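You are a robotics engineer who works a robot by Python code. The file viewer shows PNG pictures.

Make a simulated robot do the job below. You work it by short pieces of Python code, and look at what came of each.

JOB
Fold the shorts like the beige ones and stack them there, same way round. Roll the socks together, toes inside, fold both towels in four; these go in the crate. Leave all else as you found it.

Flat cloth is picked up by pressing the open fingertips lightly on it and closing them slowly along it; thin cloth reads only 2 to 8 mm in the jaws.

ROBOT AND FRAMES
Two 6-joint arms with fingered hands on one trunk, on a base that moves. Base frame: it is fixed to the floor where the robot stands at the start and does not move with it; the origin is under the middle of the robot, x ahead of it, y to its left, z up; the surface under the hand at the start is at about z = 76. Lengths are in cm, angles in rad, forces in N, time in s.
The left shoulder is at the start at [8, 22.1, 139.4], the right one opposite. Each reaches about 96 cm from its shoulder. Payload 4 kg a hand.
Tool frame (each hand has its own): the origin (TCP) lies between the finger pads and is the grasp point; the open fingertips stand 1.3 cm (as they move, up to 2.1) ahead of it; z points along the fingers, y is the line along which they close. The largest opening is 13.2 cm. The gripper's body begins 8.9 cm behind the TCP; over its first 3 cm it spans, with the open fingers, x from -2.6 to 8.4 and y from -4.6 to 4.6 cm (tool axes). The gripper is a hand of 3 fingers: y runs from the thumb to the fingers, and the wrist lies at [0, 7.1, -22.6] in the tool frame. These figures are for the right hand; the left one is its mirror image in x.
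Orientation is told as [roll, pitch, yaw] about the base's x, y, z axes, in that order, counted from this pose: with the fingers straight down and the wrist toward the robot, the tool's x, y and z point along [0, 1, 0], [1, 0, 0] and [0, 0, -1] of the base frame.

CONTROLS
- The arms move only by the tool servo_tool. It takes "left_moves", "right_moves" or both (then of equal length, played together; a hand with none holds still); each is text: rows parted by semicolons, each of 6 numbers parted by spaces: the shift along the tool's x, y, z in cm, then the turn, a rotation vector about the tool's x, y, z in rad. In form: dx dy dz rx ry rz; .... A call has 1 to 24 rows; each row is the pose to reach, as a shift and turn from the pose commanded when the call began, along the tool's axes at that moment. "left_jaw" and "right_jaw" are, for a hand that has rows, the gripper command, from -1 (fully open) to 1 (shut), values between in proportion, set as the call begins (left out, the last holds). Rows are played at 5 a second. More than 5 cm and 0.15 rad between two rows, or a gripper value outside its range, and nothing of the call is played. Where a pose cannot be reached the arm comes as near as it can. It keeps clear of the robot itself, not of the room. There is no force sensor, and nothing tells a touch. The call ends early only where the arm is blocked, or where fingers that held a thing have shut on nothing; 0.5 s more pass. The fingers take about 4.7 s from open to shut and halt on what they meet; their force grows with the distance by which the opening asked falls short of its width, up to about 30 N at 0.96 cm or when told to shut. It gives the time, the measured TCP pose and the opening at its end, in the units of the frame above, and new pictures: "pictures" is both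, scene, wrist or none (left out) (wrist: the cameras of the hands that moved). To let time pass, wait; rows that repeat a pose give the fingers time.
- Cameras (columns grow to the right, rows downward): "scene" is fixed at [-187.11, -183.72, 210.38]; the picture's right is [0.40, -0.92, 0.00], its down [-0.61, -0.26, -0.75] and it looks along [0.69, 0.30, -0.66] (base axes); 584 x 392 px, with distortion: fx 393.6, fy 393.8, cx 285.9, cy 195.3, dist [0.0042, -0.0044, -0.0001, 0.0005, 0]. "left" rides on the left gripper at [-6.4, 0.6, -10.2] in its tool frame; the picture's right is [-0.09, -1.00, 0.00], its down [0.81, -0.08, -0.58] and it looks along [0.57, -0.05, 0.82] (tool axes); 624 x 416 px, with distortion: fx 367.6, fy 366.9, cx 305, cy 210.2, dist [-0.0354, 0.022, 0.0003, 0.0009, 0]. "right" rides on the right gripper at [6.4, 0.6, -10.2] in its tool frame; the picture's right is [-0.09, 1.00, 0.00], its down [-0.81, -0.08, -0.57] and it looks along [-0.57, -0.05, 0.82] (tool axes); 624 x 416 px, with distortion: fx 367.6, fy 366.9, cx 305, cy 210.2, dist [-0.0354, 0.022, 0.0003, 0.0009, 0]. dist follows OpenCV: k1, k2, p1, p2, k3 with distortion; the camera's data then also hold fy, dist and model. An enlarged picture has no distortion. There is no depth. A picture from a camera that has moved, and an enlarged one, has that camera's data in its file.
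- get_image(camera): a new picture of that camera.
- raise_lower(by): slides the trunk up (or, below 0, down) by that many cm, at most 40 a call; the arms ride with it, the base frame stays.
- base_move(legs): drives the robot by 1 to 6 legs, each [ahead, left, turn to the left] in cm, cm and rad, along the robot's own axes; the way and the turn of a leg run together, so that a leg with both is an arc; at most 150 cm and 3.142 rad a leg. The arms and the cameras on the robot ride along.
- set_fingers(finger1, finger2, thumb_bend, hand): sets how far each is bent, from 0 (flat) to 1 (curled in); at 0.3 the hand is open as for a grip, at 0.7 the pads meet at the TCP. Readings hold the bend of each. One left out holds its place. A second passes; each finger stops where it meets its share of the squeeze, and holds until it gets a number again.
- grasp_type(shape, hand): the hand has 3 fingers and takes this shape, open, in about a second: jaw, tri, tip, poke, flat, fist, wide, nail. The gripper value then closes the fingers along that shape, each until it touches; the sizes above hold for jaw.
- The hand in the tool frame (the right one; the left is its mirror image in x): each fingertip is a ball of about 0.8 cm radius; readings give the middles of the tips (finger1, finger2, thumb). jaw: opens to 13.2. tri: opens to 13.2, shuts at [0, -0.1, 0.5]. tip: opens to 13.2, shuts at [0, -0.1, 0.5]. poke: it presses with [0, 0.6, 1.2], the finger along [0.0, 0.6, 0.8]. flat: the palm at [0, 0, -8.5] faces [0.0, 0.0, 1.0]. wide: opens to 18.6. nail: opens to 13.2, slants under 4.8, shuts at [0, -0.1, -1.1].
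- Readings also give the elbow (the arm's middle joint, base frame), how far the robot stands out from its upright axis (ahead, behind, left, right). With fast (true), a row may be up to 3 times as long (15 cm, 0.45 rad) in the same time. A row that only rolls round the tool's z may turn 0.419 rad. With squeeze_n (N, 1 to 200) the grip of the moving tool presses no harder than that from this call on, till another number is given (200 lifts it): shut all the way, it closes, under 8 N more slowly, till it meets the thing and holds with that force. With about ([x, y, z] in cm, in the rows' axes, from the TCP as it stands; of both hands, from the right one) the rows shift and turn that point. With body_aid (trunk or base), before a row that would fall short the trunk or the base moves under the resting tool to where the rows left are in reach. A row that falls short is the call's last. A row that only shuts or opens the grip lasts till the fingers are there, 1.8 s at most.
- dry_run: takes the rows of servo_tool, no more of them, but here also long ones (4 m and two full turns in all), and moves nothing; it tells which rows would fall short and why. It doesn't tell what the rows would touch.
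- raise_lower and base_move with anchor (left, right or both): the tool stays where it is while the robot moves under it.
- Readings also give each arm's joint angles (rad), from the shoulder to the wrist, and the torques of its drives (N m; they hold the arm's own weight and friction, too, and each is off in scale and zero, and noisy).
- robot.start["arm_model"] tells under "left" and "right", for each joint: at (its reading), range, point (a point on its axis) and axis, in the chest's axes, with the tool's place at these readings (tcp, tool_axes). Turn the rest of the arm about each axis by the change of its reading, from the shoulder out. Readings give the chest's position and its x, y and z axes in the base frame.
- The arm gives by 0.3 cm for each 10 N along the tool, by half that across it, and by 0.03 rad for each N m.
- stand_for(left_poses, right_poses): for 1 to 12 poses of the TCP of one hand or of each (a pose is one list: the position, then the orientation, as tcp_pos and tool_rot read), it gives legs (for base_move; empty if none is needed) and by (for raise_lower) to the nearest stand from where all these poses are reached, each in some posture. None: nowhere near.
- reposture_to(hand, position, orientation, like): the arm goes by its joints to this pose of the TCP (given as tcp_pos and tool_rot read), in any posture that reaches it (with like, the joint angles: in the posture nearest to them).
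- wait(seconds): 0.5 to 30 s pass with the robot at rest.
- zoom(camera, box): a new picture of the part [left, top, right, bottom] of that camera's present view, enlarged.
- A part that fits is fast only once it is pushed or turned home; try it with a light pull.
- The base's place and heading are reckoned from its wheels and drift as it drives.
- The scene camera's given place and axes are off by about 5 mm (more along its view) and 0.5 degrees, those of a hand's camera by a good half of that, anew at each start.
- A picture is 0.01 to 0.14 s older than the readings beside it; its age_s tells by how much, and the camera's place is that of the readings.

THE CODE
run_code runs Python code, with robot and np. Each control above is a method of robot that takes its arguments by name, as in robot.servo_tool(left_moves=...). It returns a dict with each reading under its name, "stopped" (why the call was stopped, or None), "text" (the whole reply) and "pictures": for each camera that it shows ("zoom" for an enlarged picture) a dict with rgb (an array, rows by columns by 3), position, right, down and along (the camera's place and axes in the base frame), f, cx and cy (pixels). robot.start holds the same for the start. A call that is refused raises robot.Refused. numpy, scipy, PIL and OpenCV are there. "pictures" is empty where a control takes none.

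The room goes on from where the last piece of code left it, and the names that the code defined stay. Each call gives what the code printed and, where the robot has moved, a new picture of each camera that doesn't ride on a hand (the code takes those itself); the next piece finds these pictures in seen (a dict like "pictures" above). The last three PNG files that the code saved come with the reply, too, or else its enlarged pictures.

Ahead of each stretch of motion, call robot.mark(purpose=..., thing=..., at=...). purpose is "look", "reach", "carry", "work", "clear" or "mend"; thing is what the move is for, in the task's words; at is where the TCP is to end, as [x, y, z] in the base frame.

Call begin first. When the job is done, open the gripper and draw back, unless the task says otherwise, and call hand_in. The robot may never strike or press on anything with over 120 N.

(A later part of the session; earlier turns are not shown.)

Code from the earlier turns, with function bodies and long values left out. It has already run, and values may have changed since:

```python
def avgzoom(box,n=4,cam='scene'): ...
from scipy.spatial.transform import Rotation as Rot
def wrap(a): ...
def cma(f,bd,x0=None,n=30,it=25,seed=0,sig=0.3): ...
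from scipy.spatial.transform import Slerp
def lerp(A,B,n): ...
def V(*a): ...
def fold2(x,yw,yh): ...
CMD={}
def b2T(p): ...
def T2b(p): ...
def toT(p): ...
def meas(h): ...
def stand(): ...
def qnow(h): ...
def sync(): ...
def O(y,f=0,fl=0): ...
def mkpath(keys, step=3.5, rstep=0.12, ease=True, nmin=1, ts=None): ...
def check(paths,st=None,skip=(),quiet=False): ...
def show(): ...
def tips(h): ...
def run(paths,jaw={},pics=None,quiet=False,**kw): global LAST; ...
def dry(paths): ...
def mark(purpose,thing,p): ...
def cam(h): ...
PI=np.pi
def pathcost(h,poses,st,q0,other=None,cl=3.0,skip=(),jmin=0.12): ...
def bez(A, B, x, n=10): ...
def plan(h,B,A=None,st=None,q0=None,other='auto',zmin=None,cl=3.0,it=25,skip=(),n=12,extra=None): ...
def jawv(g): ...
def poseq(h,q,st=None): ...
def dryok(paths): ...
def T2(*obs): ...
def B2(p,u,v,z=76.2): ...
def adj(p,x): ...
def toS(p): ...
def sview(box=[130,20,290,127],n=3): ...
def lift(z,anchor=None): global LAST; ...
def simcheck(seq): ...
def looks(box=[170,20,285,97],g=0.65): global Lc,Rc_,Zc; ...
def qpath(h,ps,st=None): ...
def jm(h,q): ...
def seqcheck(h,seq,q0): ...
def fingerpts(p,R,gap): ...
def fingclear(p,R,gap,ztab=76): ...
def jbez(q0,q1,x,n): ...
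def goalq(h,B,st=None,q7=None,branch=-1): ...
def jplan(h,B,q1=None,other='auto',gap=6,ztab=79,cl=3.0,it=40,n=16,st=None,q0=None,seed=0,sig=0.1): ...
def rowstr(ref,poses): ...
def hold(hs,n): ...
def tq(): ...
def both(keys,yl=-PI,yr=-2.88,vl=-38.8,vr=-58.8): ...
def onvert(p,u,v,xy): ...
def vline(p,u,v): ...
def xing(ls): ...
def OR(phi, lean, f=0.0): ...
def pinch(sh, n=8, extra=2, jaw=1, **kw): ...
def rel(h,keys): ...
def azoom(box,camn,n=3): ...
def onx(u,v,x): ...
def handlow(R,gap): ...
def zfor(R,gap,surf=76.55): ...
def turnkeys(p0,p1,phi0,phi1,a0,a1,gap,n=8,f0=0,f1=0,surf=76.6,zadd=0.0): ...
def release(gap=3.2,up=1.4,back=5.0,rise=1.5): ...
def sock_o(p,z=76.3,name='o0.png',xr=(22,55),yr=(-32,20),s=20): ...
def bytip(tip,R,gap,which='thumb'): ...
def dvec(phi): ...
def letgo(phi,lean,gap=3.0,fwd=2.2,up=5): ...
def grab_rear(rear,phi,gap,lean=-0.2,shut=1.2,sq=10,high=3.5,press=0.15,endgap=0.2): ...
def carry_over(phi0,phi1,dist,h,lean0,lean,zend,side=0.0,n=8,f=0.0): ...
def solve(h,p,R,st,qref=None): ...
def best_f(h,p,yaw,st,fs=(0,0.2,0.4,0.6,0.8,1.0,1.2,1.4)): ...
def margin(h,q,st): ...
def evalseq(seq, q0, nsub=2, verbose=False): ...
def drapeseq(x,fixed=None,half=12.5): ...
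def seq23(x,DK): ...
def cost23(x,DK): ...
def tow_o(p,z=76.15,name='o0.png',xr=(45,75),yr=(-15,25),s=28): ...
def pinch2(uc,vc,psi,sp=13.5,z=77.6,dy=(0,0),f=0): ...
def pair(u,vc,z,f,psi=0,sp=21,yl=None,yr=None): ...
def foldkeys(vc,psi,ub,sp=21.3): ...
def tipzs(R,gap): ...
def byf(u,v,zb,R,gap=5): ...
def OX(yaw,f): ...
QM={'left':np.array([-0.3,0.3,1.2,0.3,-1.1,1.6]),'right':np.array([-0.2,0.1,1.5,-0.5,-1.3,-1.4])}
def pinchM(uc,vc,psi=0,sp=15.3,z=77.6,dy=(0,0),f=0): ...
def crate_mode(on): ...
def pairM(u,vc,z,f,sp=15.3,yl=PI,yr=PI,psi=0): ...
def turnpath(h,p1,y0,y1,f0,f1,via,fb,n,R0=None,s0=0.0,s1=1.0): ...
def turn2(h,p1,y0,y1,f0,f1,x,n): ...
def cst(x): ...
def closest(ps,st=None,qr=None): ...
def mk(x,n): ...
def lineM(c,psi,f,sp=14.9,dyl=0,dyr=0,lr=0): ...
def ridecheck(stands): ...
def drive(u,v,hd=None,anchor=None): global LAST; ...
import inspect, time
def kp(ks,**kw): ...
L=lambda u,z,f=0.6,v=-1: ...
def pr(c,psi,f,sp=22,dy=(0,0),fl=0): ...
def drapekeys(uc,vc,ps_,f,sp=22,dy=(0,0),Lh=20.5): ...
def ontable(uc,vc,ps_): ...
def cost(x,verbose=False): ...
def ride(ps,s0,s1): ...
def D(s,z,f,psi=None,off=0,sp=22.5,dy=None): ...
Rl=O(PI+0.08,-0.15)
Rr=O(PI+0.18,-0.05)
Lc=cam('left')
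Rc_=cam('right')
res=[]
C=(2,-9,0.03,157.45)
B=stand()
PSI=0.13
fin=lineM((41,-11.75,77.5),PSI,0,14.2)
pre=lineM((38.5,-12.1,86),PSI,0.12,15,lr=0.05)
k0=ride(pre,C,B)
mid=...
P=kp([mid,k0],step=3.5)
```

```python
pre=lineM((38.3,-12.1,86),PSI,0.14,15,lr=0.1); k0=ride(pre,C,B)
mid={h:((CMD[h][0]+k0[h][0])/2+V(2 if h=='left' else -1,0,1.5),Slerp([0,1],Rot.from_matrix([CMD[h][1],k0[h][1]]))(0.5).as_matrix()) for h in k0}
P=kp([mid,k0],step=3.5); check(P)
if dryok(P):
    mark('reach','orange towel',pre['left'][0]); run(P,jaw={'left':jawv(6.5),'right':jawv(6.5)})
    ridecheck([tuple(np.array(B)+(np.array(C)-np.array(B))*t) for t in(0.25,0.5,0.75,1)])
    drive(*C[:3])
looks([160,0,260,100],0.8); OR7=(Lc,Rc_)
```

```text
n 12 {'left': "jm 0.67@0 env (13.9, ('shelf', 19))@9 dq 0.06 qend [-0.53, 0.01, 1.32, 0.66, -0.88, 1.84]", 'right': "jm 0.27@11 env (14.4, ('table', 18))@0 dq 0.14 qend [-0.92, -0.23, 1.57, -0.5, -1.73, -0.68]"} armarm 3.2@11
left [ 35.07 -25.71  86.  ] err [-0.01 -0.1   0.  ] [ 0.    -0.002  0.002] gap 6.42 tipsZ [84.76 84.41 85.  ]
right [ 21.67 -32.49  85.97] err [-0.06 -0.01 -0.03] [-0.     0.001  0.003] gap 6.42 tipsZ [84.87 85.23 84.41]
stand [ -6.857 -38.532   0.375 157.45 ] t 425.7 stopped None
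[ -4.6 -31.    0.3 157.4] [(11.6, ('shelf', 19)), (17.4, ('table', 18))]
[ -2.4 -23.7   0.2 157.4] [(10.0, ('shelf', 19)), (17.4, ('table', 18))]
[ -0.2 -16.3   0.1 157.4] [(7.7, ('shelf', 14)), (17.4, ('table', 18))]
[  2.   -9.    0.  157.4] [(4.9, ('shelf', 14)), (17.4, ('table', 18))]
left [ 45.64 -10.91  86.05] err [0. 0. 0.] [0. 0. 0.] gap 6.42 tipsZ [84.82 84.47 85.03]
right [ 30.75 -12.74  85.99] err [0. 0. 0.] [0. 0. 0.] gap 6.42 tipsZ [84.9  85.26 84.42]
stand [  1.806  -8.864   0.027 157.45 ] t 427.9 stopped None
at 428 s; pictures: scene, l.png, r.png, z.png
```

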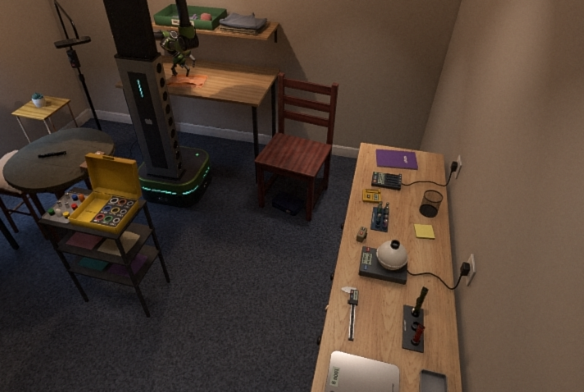

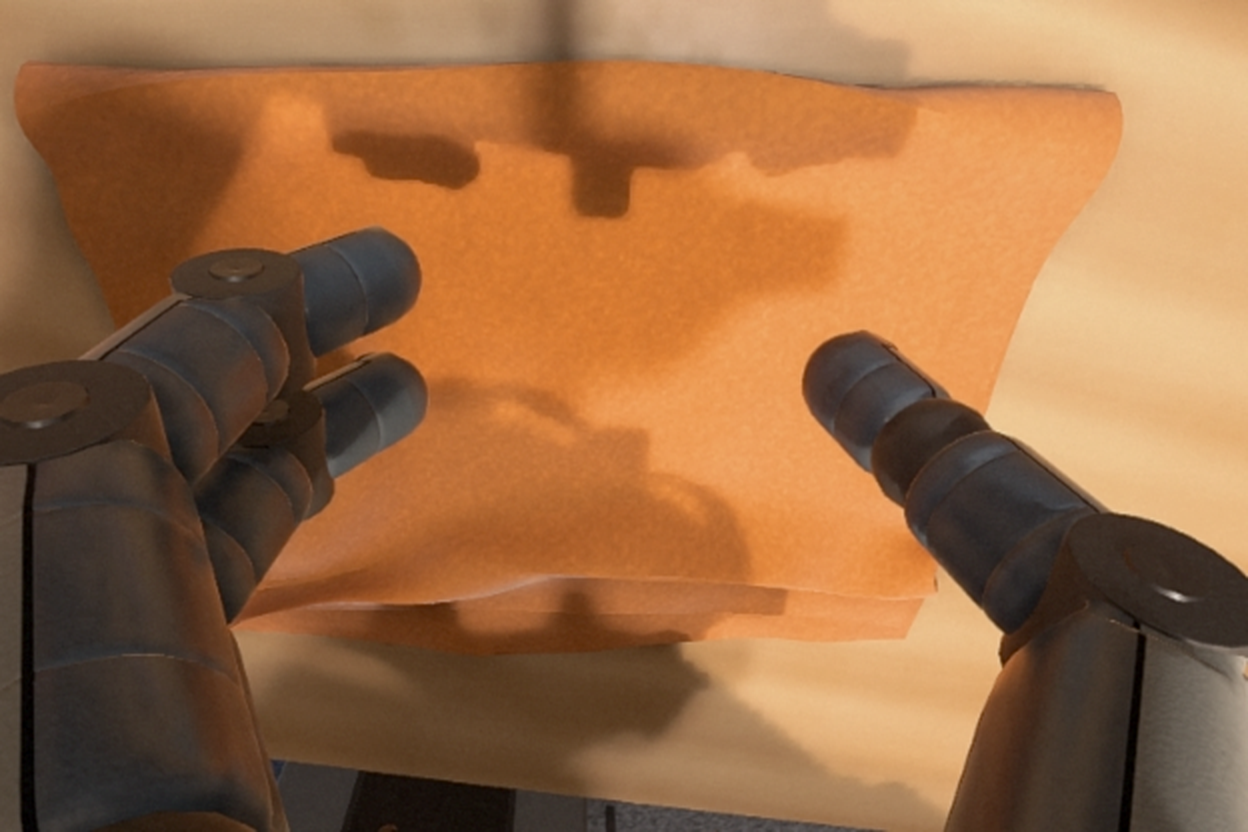

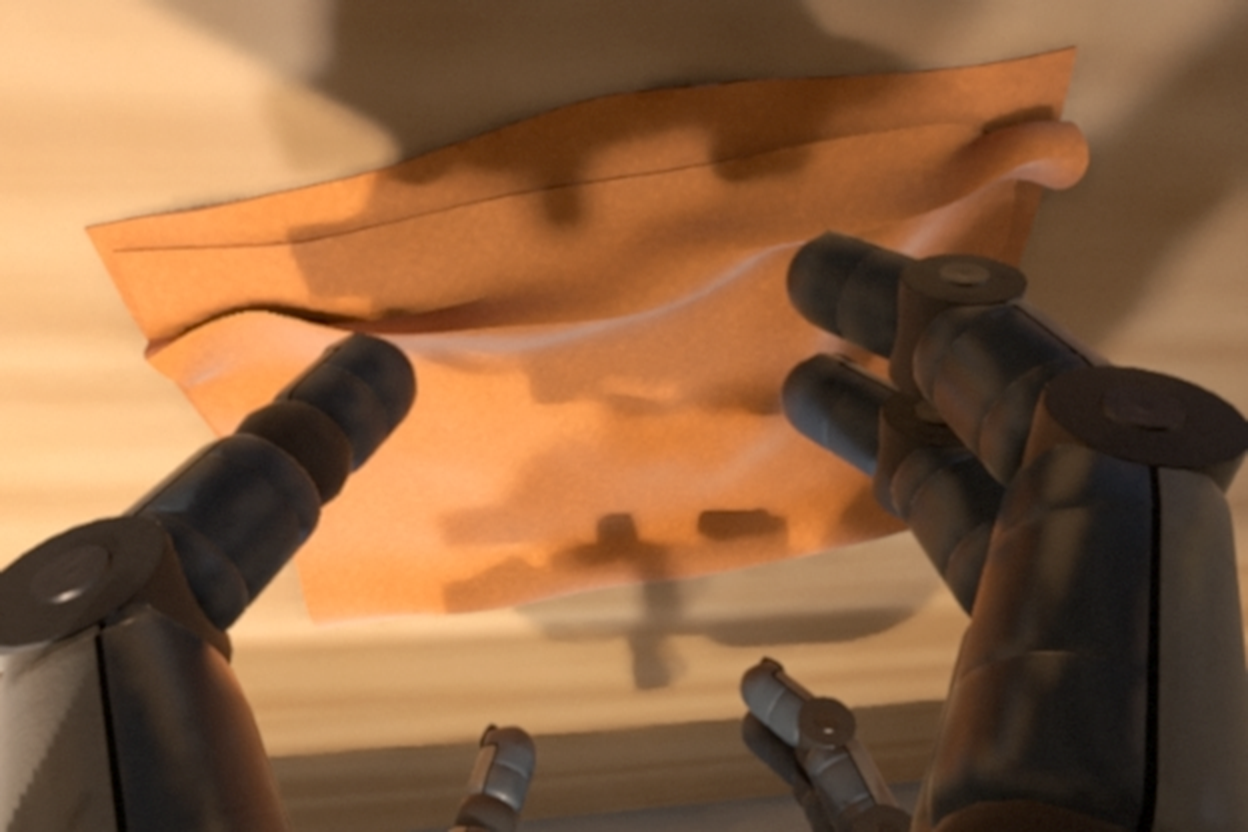

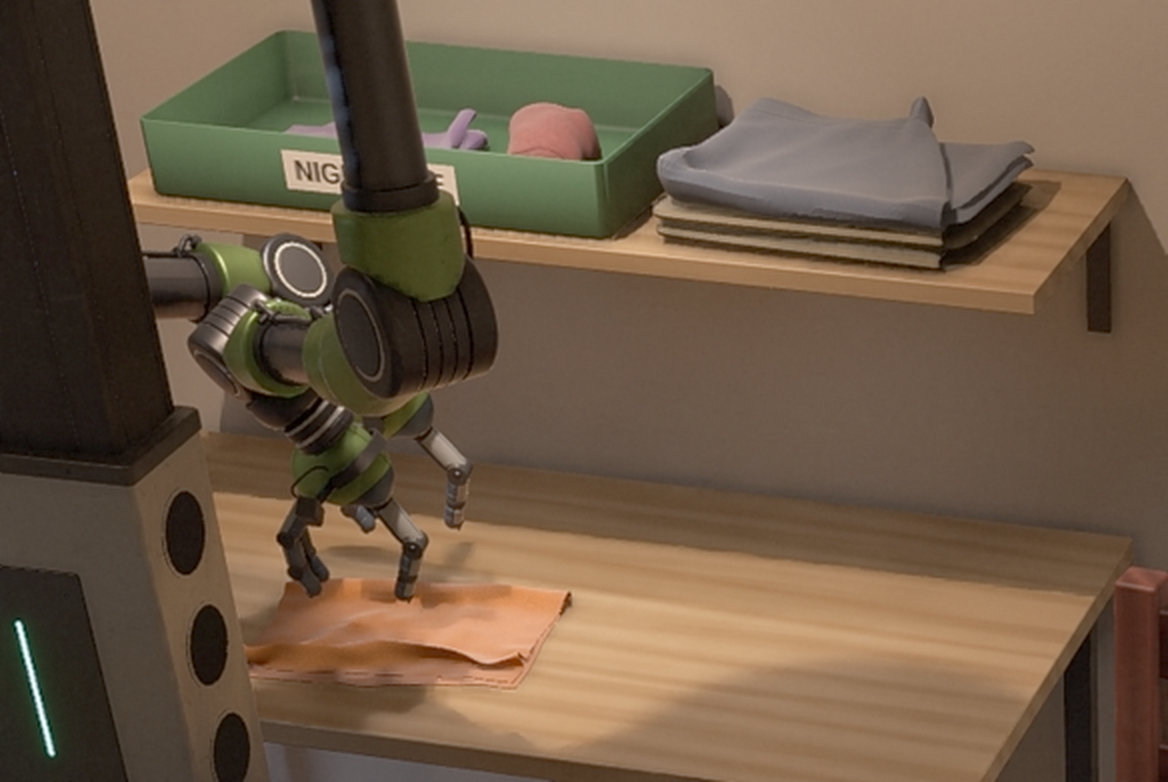

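```python
M={}
for n,(p,u,v,z) in {'foldL':(Lc,22,66,76.8),'foldR':(Lc,1120,95,76.8),'foldM':(Lc,590,61,76.6),'BR(L)':(Lc,906,638,76.15),'BR':(Rc_,85,228,76.15),'BL':(Rc_,1076,46,76.15),'topR':(Rc_,115,250,76.35),'topLedge':(Rc_,980,127,76.4),'topM':(Rc_,600,180,76.35),'lowM':(Rc_,600,98,76.15),'ridgeM':(Rc_,600,328,77.2),'foldR(R)':(Rc_,314,621,76.8),'sideLtop':(Rc_,1015,200,76.4),'sideLlow':(Rc_,1040,200,76.15)}.items():
    M[n]=B2(p,u,v,z); print(n,np.round(M[n],1))
print('foldR tri',T2((Lc,1120,95),(Rc_,314,621)),'ridge',T2((Lc,560,577),(Rc_,560,338)))
hm=(M['BR']+M['BL'])/2; fm=(M['foldL']+M['foldR'])/2; print(np.round(hm,1),np.round(fm,1),np.linalg.norm(M['BR']-M['BL']),np.linalg.norm(M['foldL']-M['foldR']))
tow_o(Rc_,76.3,'o1.png',(24,56),(-30,8),26)
```

```text
foldL [47.   4.  76.8]
foldR [ 52.4 -23.3  76.8]
foldM [50.1 -9.7 76.6]
BR(L) [ 33.2 -25.7  76.2]
BR [ 32.8 -25.9  76.2]
BL [28.1  0.1 76.2]
topR [ 33.4 -25.2  76.4]
topLedge [30.1 -1.8 76.4]
topM [ 31.6 -12.1  76.4]
lowM [ 29.5 -12.1  76.2]
ridgeM [ 35.8 -12.   77.2]
foldR(R) [ 51.  -23.9  76.8]
sideLtop [32.2  0.1 76.4]
sideLlow [32.3  1.1 76.2]
foldR tri (array([ 52.5 , -24.27,  75.7 ]), [0.22, 0.22]) ridge (array([ 35.29, -12.55,  78.24]), [0.73, 0.73])
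[ 30.4 -12.9  76.2] [49.7 -9.6 76.8] 26.421392847463586 27.828941769316348
at 428 s; pictures: o1.png
```

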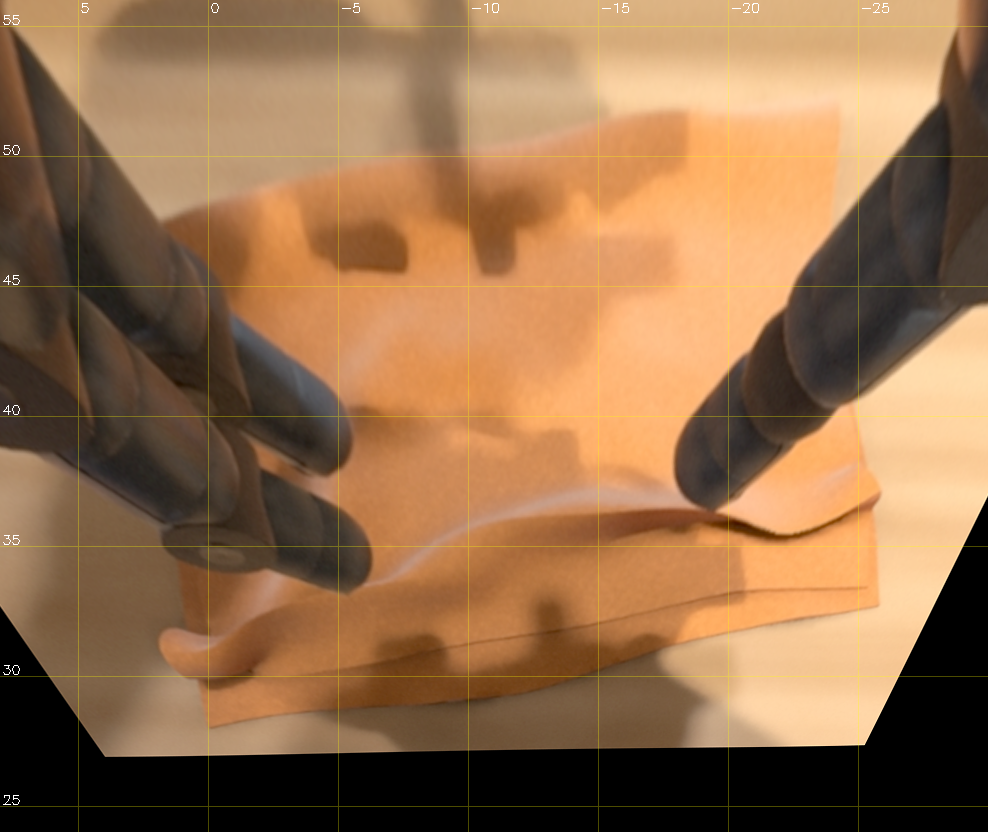

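```python
PSI=0.16; cen=(40.3,-11.35)
ks=[lineM((39.9,-11.45,80.5),PSI,0.04,15,lr=0.04),lineM((*cen,78.6),PSI,0,15),lineM((*cen,77.45),PSI,0,15)]
P=kp(ks,step=1.6,nmin=6); check(P)
if dryok(P):
    mark('reach','orange towel',P['left'][-1][0]); run(P)
print(np.round(tips('left'),2),np.round(tips('right'),2))
looks([165,55,235,100],0.7)
```

```text
n 6 {'left': "jm 0.60@5 env (3.6, ('shelf', 14))@2 dq 0.16 qend [-0.45, 0.31, 0.64, 0.91, -0.75, 1.52]", 'right': "jm 0.29@0 env (8.8, ('table', 18))@5 dq 0.12 qend [-0.84, 0.03, 1.02, -0.51, -1.56, -0.72]"} armarm 3.0@1
left [47.92 -9.94 77.53] err [0.21 0.22 0.08] [ 0.    -0.002 -0.003] gap 6.45 tipsZ [76.2  76.17 76.38]
right [ 33.   -12.32  77.58] err [0.11 0.22 0.13] [ 0.002  0.002 -0.003] gap 6.42 tipsZ [76.32 76.35 76.36]
stand [  1.989  -8.456   0.027 157.47 ] t 429.7 stopped None
[[ 48.39  -5.77  77.  ]
 [ 46.15  -6.28  76.97]
 [ 48.57 -14.13  77.18]] [[ 31.16  -8.52  77.12]
 [ 33.59  -8.19  77.15]
 [ 33.68 -16.52  77.16]]
at 430 s; pictures: scene, l.png, r.png, z.png
```

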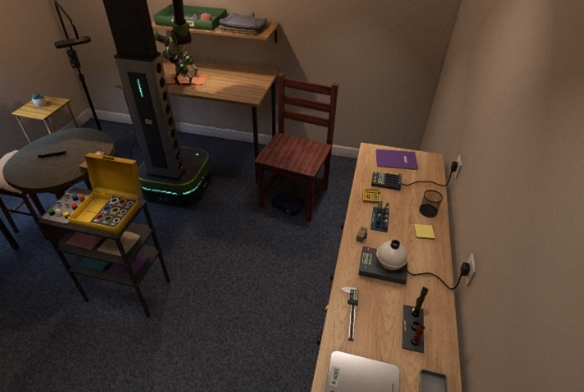

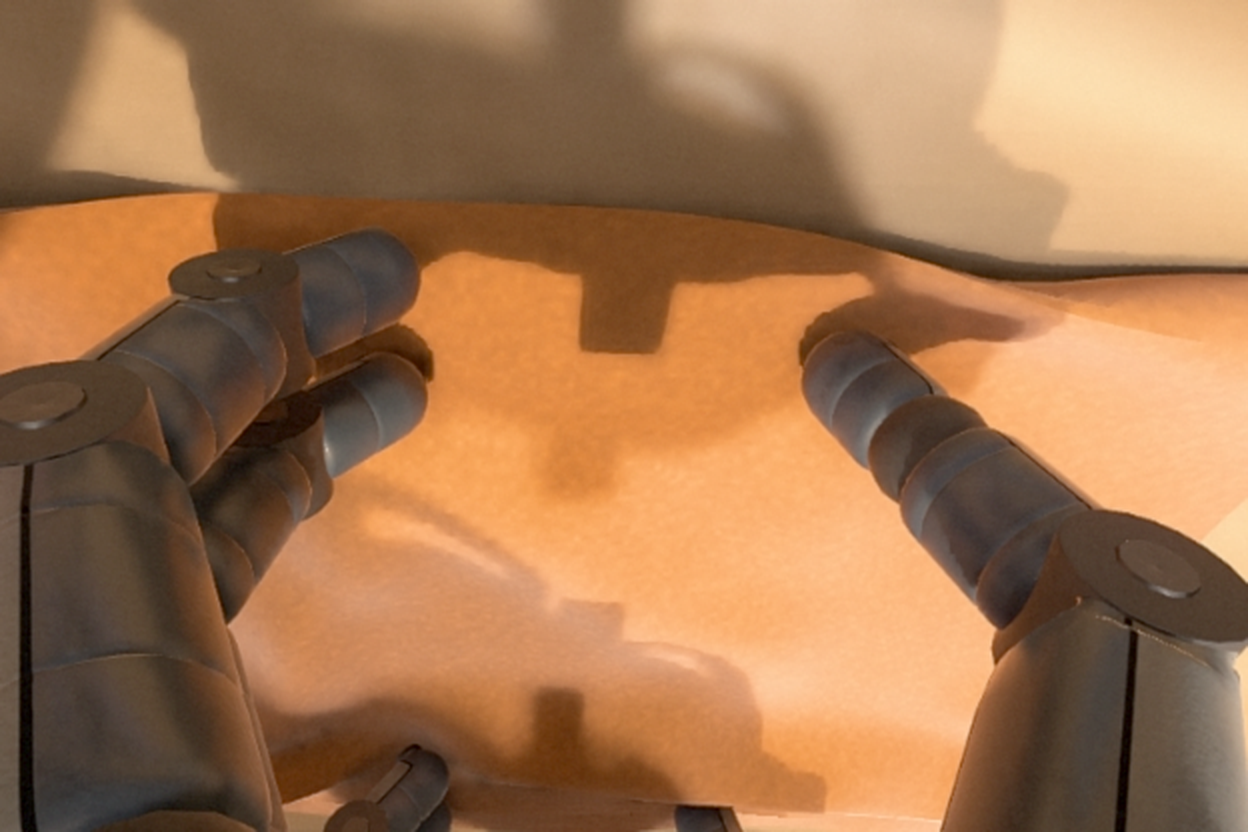

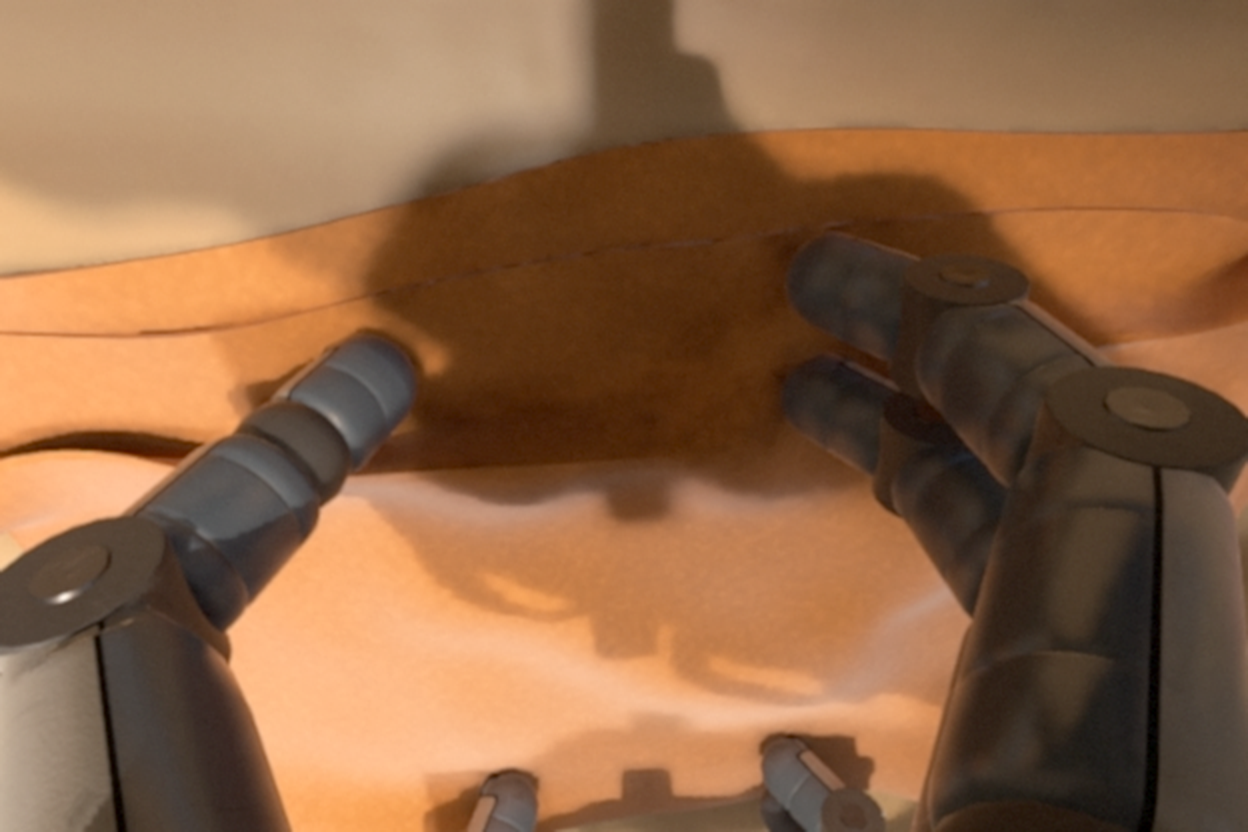

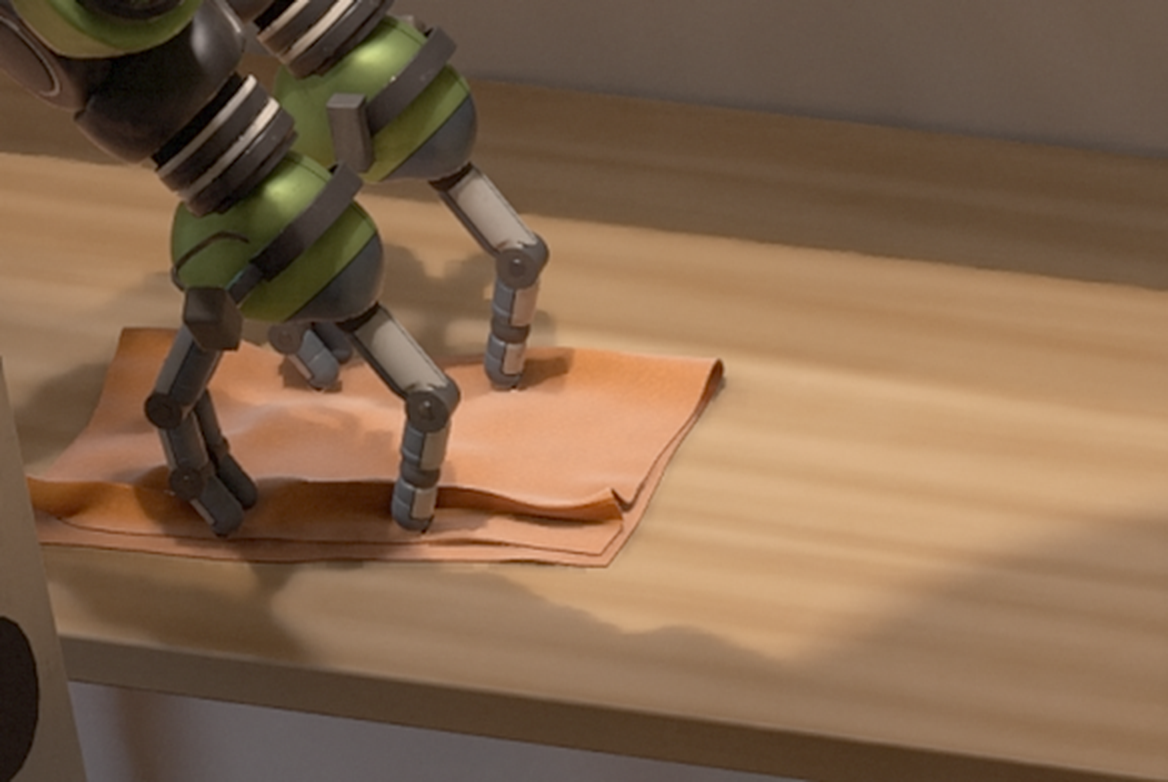

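```python
k=lineM((*cen,77.32),PSI,0,15); k['left']=(k['left'][0]-V(0,0,0.07),k['left'][1])
P={h:[k[h]]*6 for h in k}
mark('work','orange towel',k['left'][0]); run(P,jaw={'left':0.97,'right':0.97},squeeze_n=14)
print(np.round(tips('left'),2),np.round(tips('right'),2))
looks([165,55,235,100],0.7)
```

```text
left [48.06 -9.94 77.55] err [0.35 0.22 0.3 ] [ 0.    -0.002 -0.001] gap 3.43 tipsZ [76.28 76.23 76.31]
right [ 33.08 -12.24  77.56] err [0.18 0.3  0.24] [-0.002  0.002 -0.003] gap 3.38 tipsZ [76.28 76.24 76.47]
stand [  1.918  -8.395   0.027 157.46 ] t 431.8 stopped None
[[ 48.78  -6.77  77.08]
 [ 46.39  -7.21  77.03]
 [ 48.48 -12.09  77.11]] [[ 31.46 -10.    77.08]
 [ 33.91  -9.73  77.04]
 [ 33.48 -14.79  77.27]]
at 434 s; pictures: scene, l.png, r.png, z.png
```

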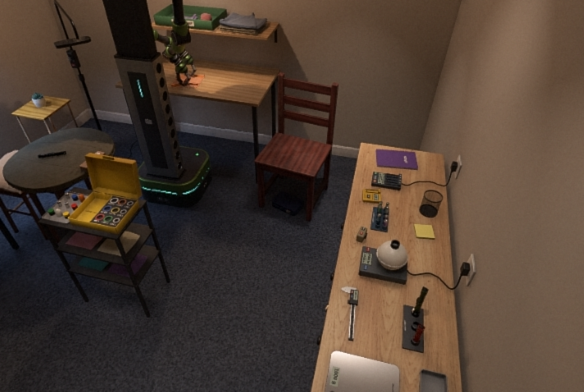

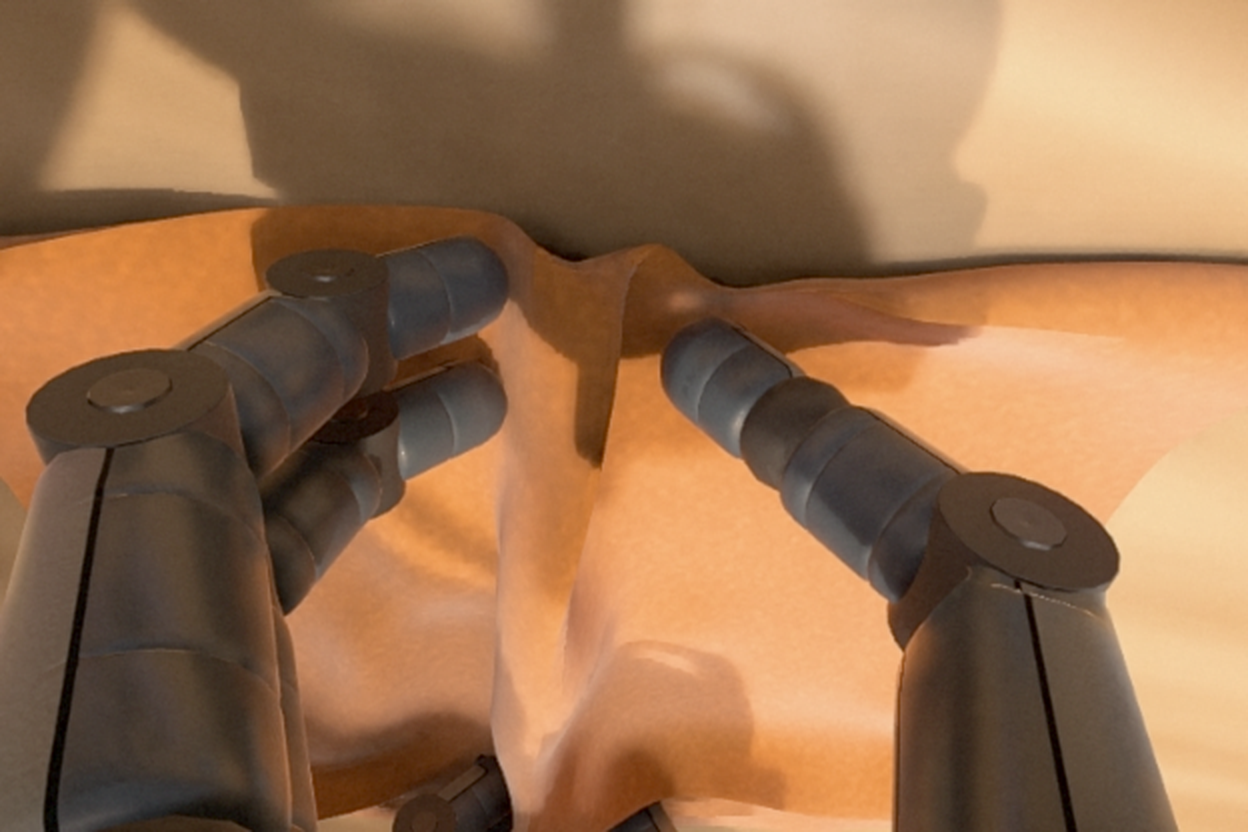

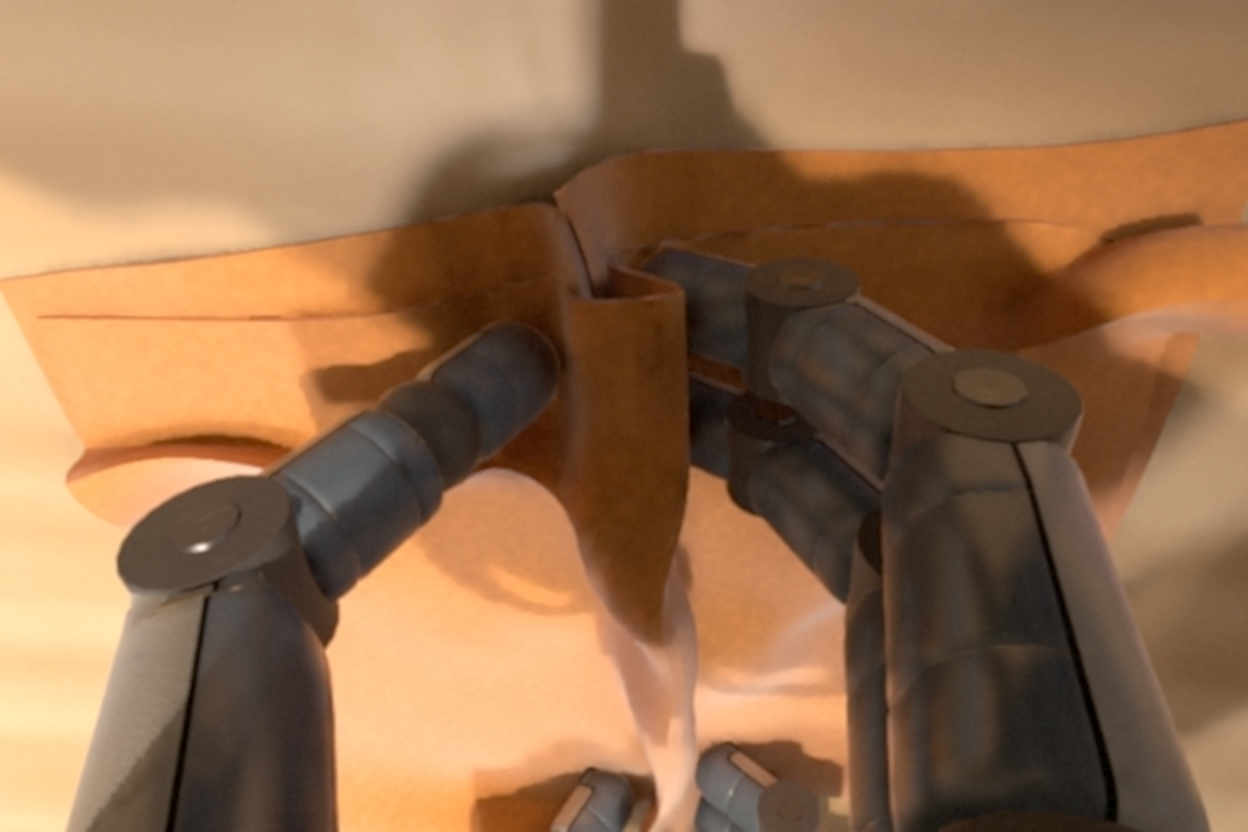

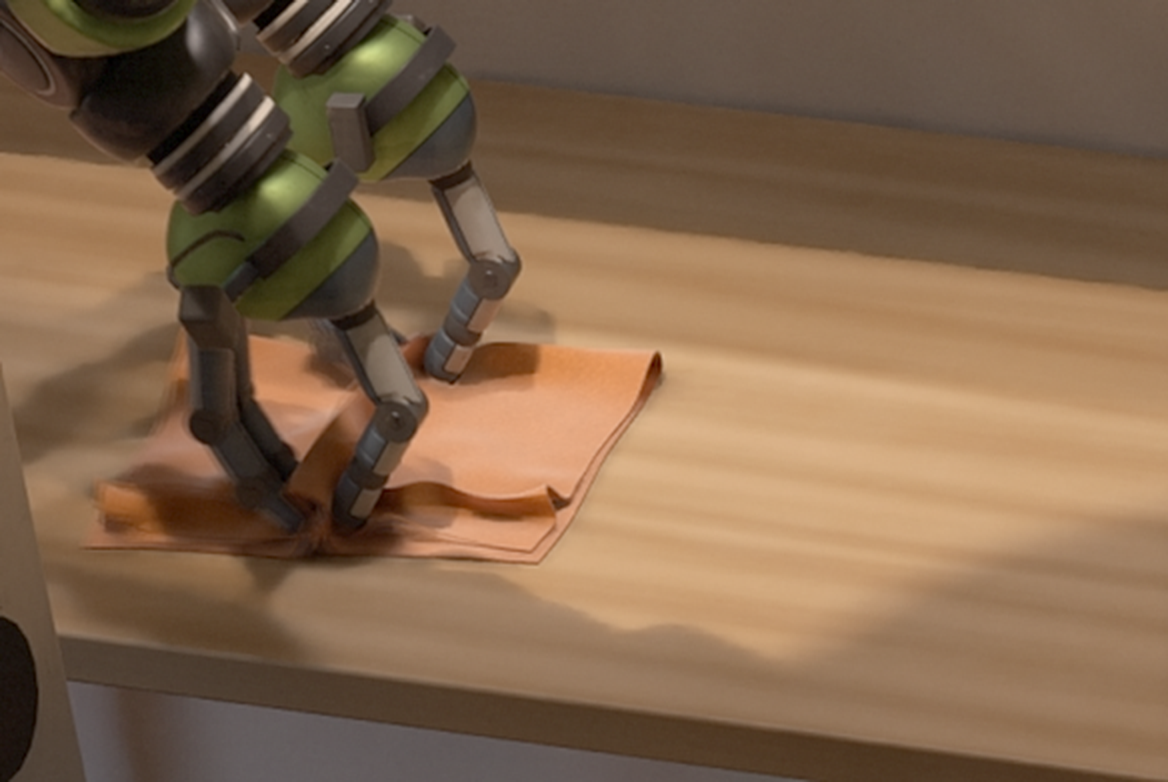

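```python
r=robot.get_image(camera='left'); print({k:r[k] for k in r if 'gap' in k or 'tips' in k or k=='clock'})
looks([165,55,235,100],0.7)
```

```text
{}
at 434 s; pictures: l.png, r.png, z.png
```

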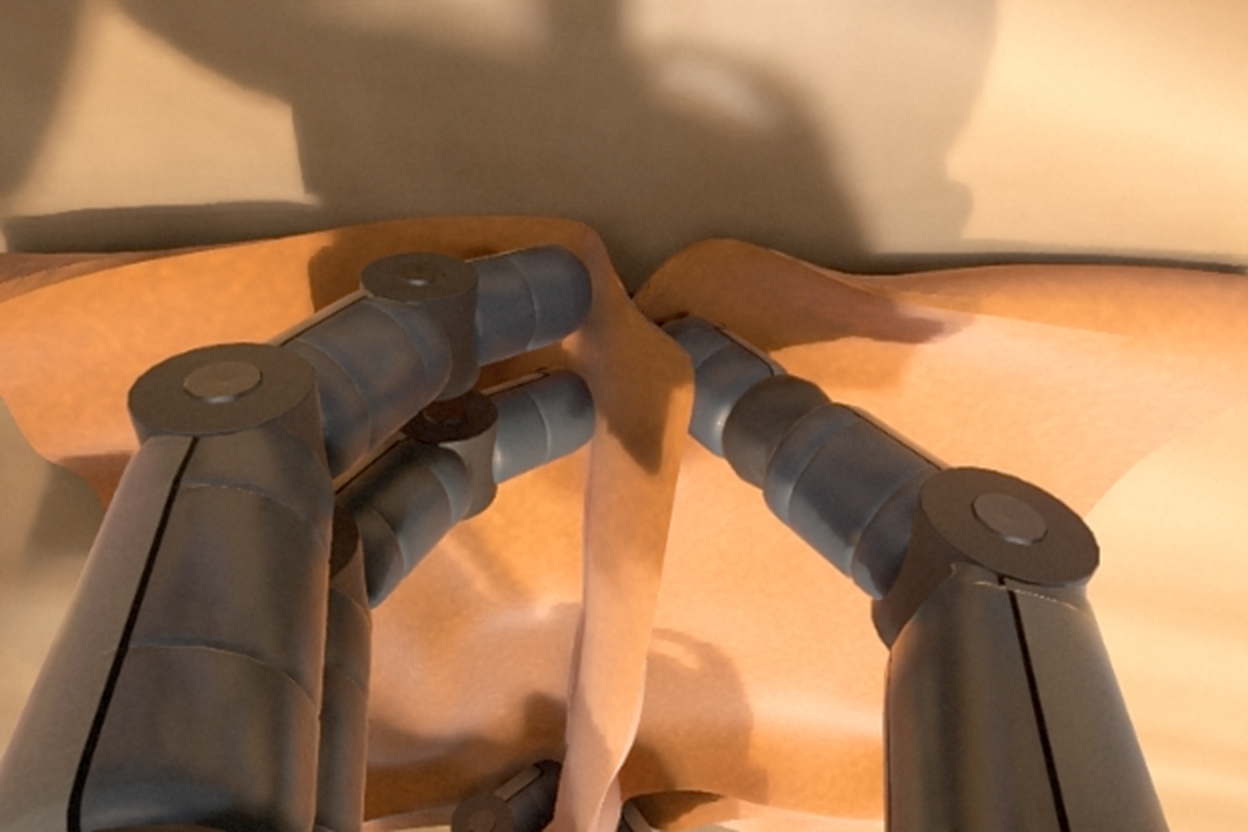

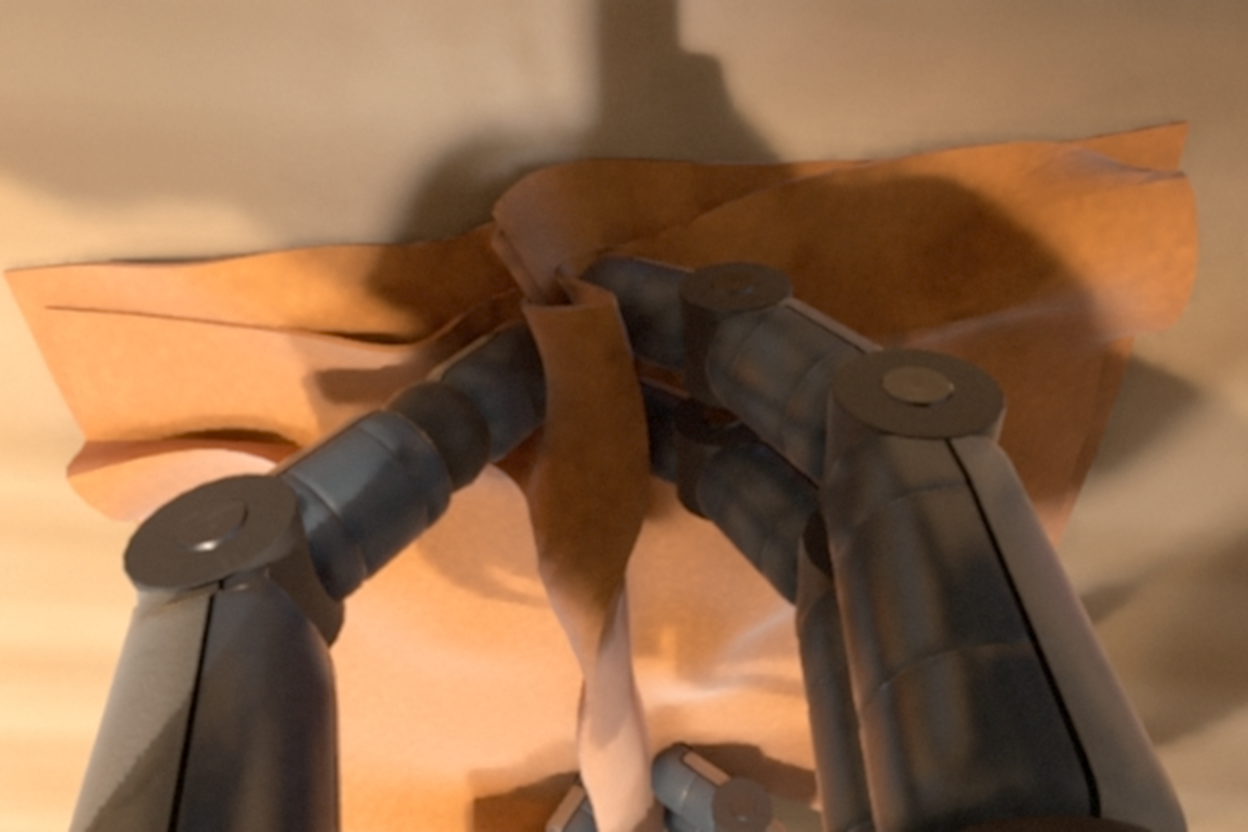

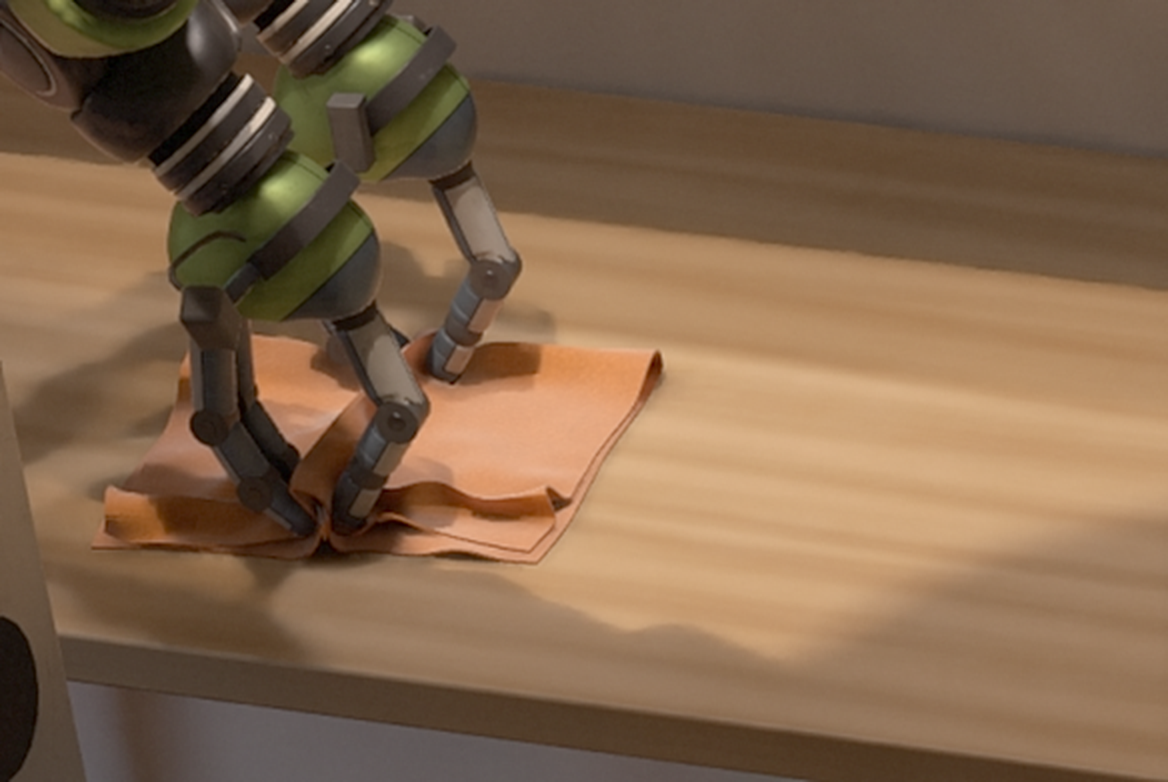

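```python
for n,(p,u,v,z) in {'BR':(Rc_,5,271,76.15),'BL':(Rc_,1188,122,76.15),'topR':(Rc_,47,307,76.35)}.items(): print(n,np.round(B2(p,u,v,z),1))
print(np.round(CMD['right'][0],1))
Qn={h:qnow(h) for h in('left','right')}; C=stand(); Dst=(-3.0,-25.5,0.17,157.45)
def seqf(x):
    k1=lineM((x[0],x[1],84),x[2],x[3],14.9,lr=x[4]); k2=lineM((x[5],x[6],x[7]),x[8],x[9],14.8,lr=x[10]); k2r=ride(k2,C,Dst)
    k3=lineM((x[11],x[12],113),x[13],x[14],14.8,dyl=-0.06); k4=lineM((44.5,-3,125),PI/2-0.05,x[15],14.8,dyl=-0.12); k5=lineM((51,-1,132.5),PI/2,x[16],14.8,dyl=-0.12); k6=lineM((62,-1,132.5),PI/2,0.55,14.8,dyl=-0.12)
    return [(C,k1),(C,k2),(Dst,k2r),(Dst,k3),(Dst,k4),(Dst,k5),(Dst,k6)]
def cost(x):
    s=seqf(x); w,t,q=evalseq(s,Qn,2); c=[(k['left'][0]+k['right'][0])/2 for _,k in s]
    Lg=np.linalg.norm(c[0]-V(*cen,77.5))+np.linalg.norm(c[1]-c[0])+np.linalg.norm(c[3]-c[2])+np.linalg.norm(c[4]-c[3])
    return t+3*max(0,3-w)+0.12*Lg+3*(abs(x[3])+abs(x[4])+abs(x[10]))+1.5*abs(x[9])
bd=[(37,42),(-14,-9),(0.15,0.5),(0,0.25),(0,0.15),(35,44),(-14,0),(92,104),(0.3,1.2),(0,0.5),(0,0.2),(36,43),(-18,-6),(0.8,1.5),(0.2,0.7),(0.3,0.8),(0.4,0.9)]
o=cma(cost,bd,n=32,it=30,seed=1); print(round(o[0],1),np.round(o[1],2).tolist()); XS=o[1]
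evalseq(seqf(XS),Qn,1,True)
```

```text
BR [ 32.3 -22.6  76.2]
BL [28.7 -3.8 76.2]
topR [ 32.9 -22.   76.4]
[ 32.9 -12.5  77.3]
10.7 [39.16, -9.0, 0.5, 0.01, 0.01, 40.29, -7.11, 92.0, 0.92, 0.02, 0.03, 43.0, -6.0, 1.5, 0.53, 0.33, 0.9]
[46. -5. 84.] 4.2 {'left': (0.88, (4.7, ('shelf', 14)), [-0.4, -0.0, 1.3, 0.6, -0.8, 2.1]), 'right': (0.41, (15.4, ('table', 18)), [-0.9, -0.1, 1.4, -0.6, -1.6, -1.1]), 'aa': 4.2}
[45. -1. 92.] 4.3 {'left': (0.26, (4.3, ('shelf', 19)), [-0.4, -0.2, 1.7, 0.2, -0.8, 2.7]), 'right': (0.55, (11.9, ('shelf', 18)), [-0.8, -0.2, 1.8, -0.7, -1.5, -1.6]), 'aa': 5.6}
[ 38. -12.  92.] 5.1 {'left': (0.26, (9.3, ('shelf', 19)), [-0.4, -0.2, 1.7, 0.2, -0.8, 2.7]), 'right': (0.55, (16.2, ('shelf', 18)), [-0.8, -0.2, 1.8, -0.7, -1.5, -1.6]), 'aa': 5.6}
[ 44.   1. 113.] 5.6 {'left': (0.32, (9.1, ('shelf', 21)), [0.0, -0.3, 2.2, 0.4, -0.7, 2.7]), 'right': (0.62, (9.8, ('shelf', 21)), [-0.9, -0.0, 1.9, -1.1, -1.3, -2.0]), 'aa': 5.6}
[ 45.   4. 125.] 3.5 {'left': (0.17, (16.2, ('crate', 18)), [0.1, 0.1, 2.4, 0.3, -1.5, 2.8]), 'right': (0.37, (16.6, ('crate', 18)), [-0.9, 0.3, 2.0, -0.9, -1.6, -2.4]), 'aa': 5.6}
[ 51.   6. 132.] 3.6 {'left': (0.18, (16.1, ('lampA', 6)), [0.2, -0.0, 2.4, 0.6, -0.8, 2.7]), 'right': (0.58, (19.1, ('crate', 18)), [-0.9, 0.3, 2.0, -1.3, -1.2, -2.3]), 'aa': 5.6}
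[ 62.   6. 132.] 2.7 {'left': (0.14, (18.2, ('wall', 21)), [0.0, 0.4, 2.0, 0.3, -1.2, 2.9]), 'right': (0.46, (18.2, ('wall', 21)), [-0.6, 0.6, 1.7, -0.8, -1.3, -2.5]), 'aa': 5.6}
at 434 s; pictures: none, as the robot has not moved
```

```python
ks=[lineM((40.0,-11.1,80),0.2,0.02,14.95,lr=0.02),lineM((39.2,-10,85.5),0.42,0.05,14.9,lr=0.03),lineM((39.5,-8.5,93),0.8,0.12,14.8,lr=0.03)]
P=kp(ks,step=1.8,rstep=0.09); check(P)
if dryok(P):
    mark('work','orange towel',P['left'][-1][0]); run(P)
looks([165,45,235,95],0.7)
```

```text
n 11 {'left': "jm 0.36@10 env (3.4, ('shelf', 19))@10 dq 0.13 qend [-0.45, -0.21, 1.73, 0.27, -0.78, 2.64]", 'right': "jm 0.36@5 env (9.7, ('table', 18))@0 dq 0.09 qend [-0.88, -0.3, 1.82, -0.76, -1.55, -1.4]"} armarm 3.2@2
left [44.72 -2.89 92.86] err [ 0.07  0.3  -0.14] [-0.005  0.    -0.001] gap 0.7 tipsZ [91.73 91.51 91.87]
right [ 34.47 -13.54  92.96] err [ 0.12  0.27 -0.04] [-0.004  0.001  0.002] gap 0.16 tipsZ [91.52 91.72 91.89]
stand [  2.002  -8.438   0.027 157.45 ] t 437.9 stopped None
Traceback (most recent call last):
  File "code27", line 6, in looks
    Lc=cam('left'); Rc_=cam('right'); Zc=sview(box)
                                         ~~~~~^^^^^
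  File "code20", line 14, in sview
    def sview(box=[130,20,290,127],n=3): return toS(avgzoom(box,n))
                                                ~~~^^^^^^^^^^^^^^^^
  File "code20", line 13, in toS
    return adj(q,XS)
  File "code20", line 5, in adj
    q=dict(p); R=Rot.from_rotvec(x[:3]).as_matrix(); q['position']=p['position']+x[3:]
                                                                   ~~~~~~~~~~~~~^~~~~~
ValueError: operands could not be broadcast together with shapes (3,) (14,)
at 439 s; pictures: scene, 1041_zoom.png, 1042_zoom.png, 1043_zoom.png
```

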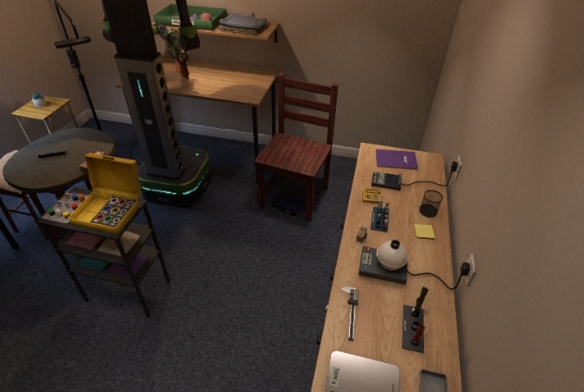

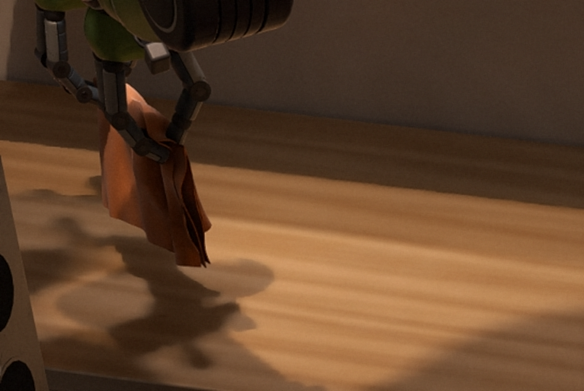

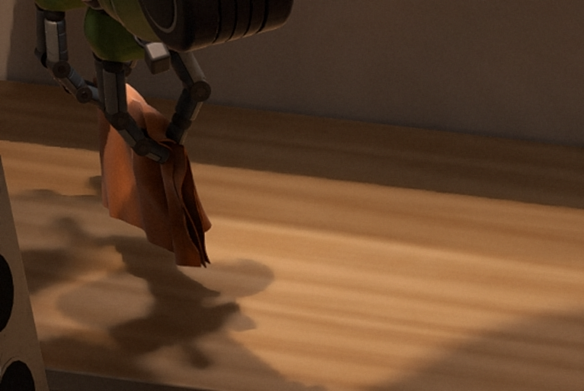

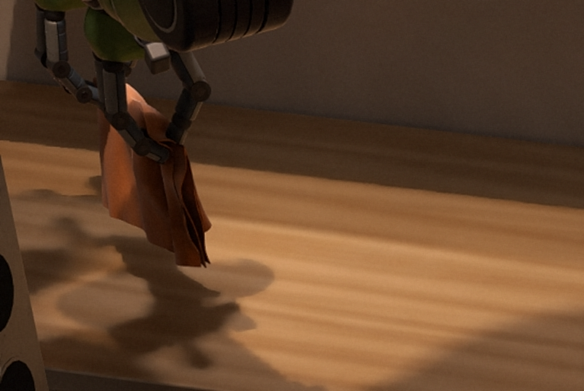

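```python
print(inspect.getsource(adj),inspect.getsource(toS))
XP=XS.copy(); XS=np.zeros(6)
raw=sview([165,55,235,100],1)
Ra=np.array([Zc[k] for k in('right','down','along')]).T; Rb=np.array([raw[k] for k in('right','down','along')]).T
from scipy.optimize import least_squares
rawz=avgzoom([165,55,235,100],1)
def resid(x):
    global XS
    XS=x; q=toS(rawz); return np.r_[q['position']-Zc['position'],100*(q['right']-Zc['right']),100*(q['along']-Zc['along']),100*(q['down']-Zc['down'])]
s=least_squares(resid,np.zeros(6)); XS=s.x.copy(); print(XS,s.cost)
looks([165,45,235,95],0.7)
```

```text
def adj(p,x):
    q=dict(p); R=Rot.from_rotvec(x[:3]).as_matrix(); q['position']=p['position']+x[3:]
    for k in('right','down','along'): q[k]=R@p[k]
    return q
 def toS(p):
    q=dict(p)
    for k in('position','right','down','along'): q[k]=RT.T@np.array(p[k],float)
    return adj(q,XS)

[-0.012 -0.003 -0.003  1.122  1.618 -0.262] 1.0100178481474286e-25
at 439 s; pictures: l.png, r.png, z.png
```

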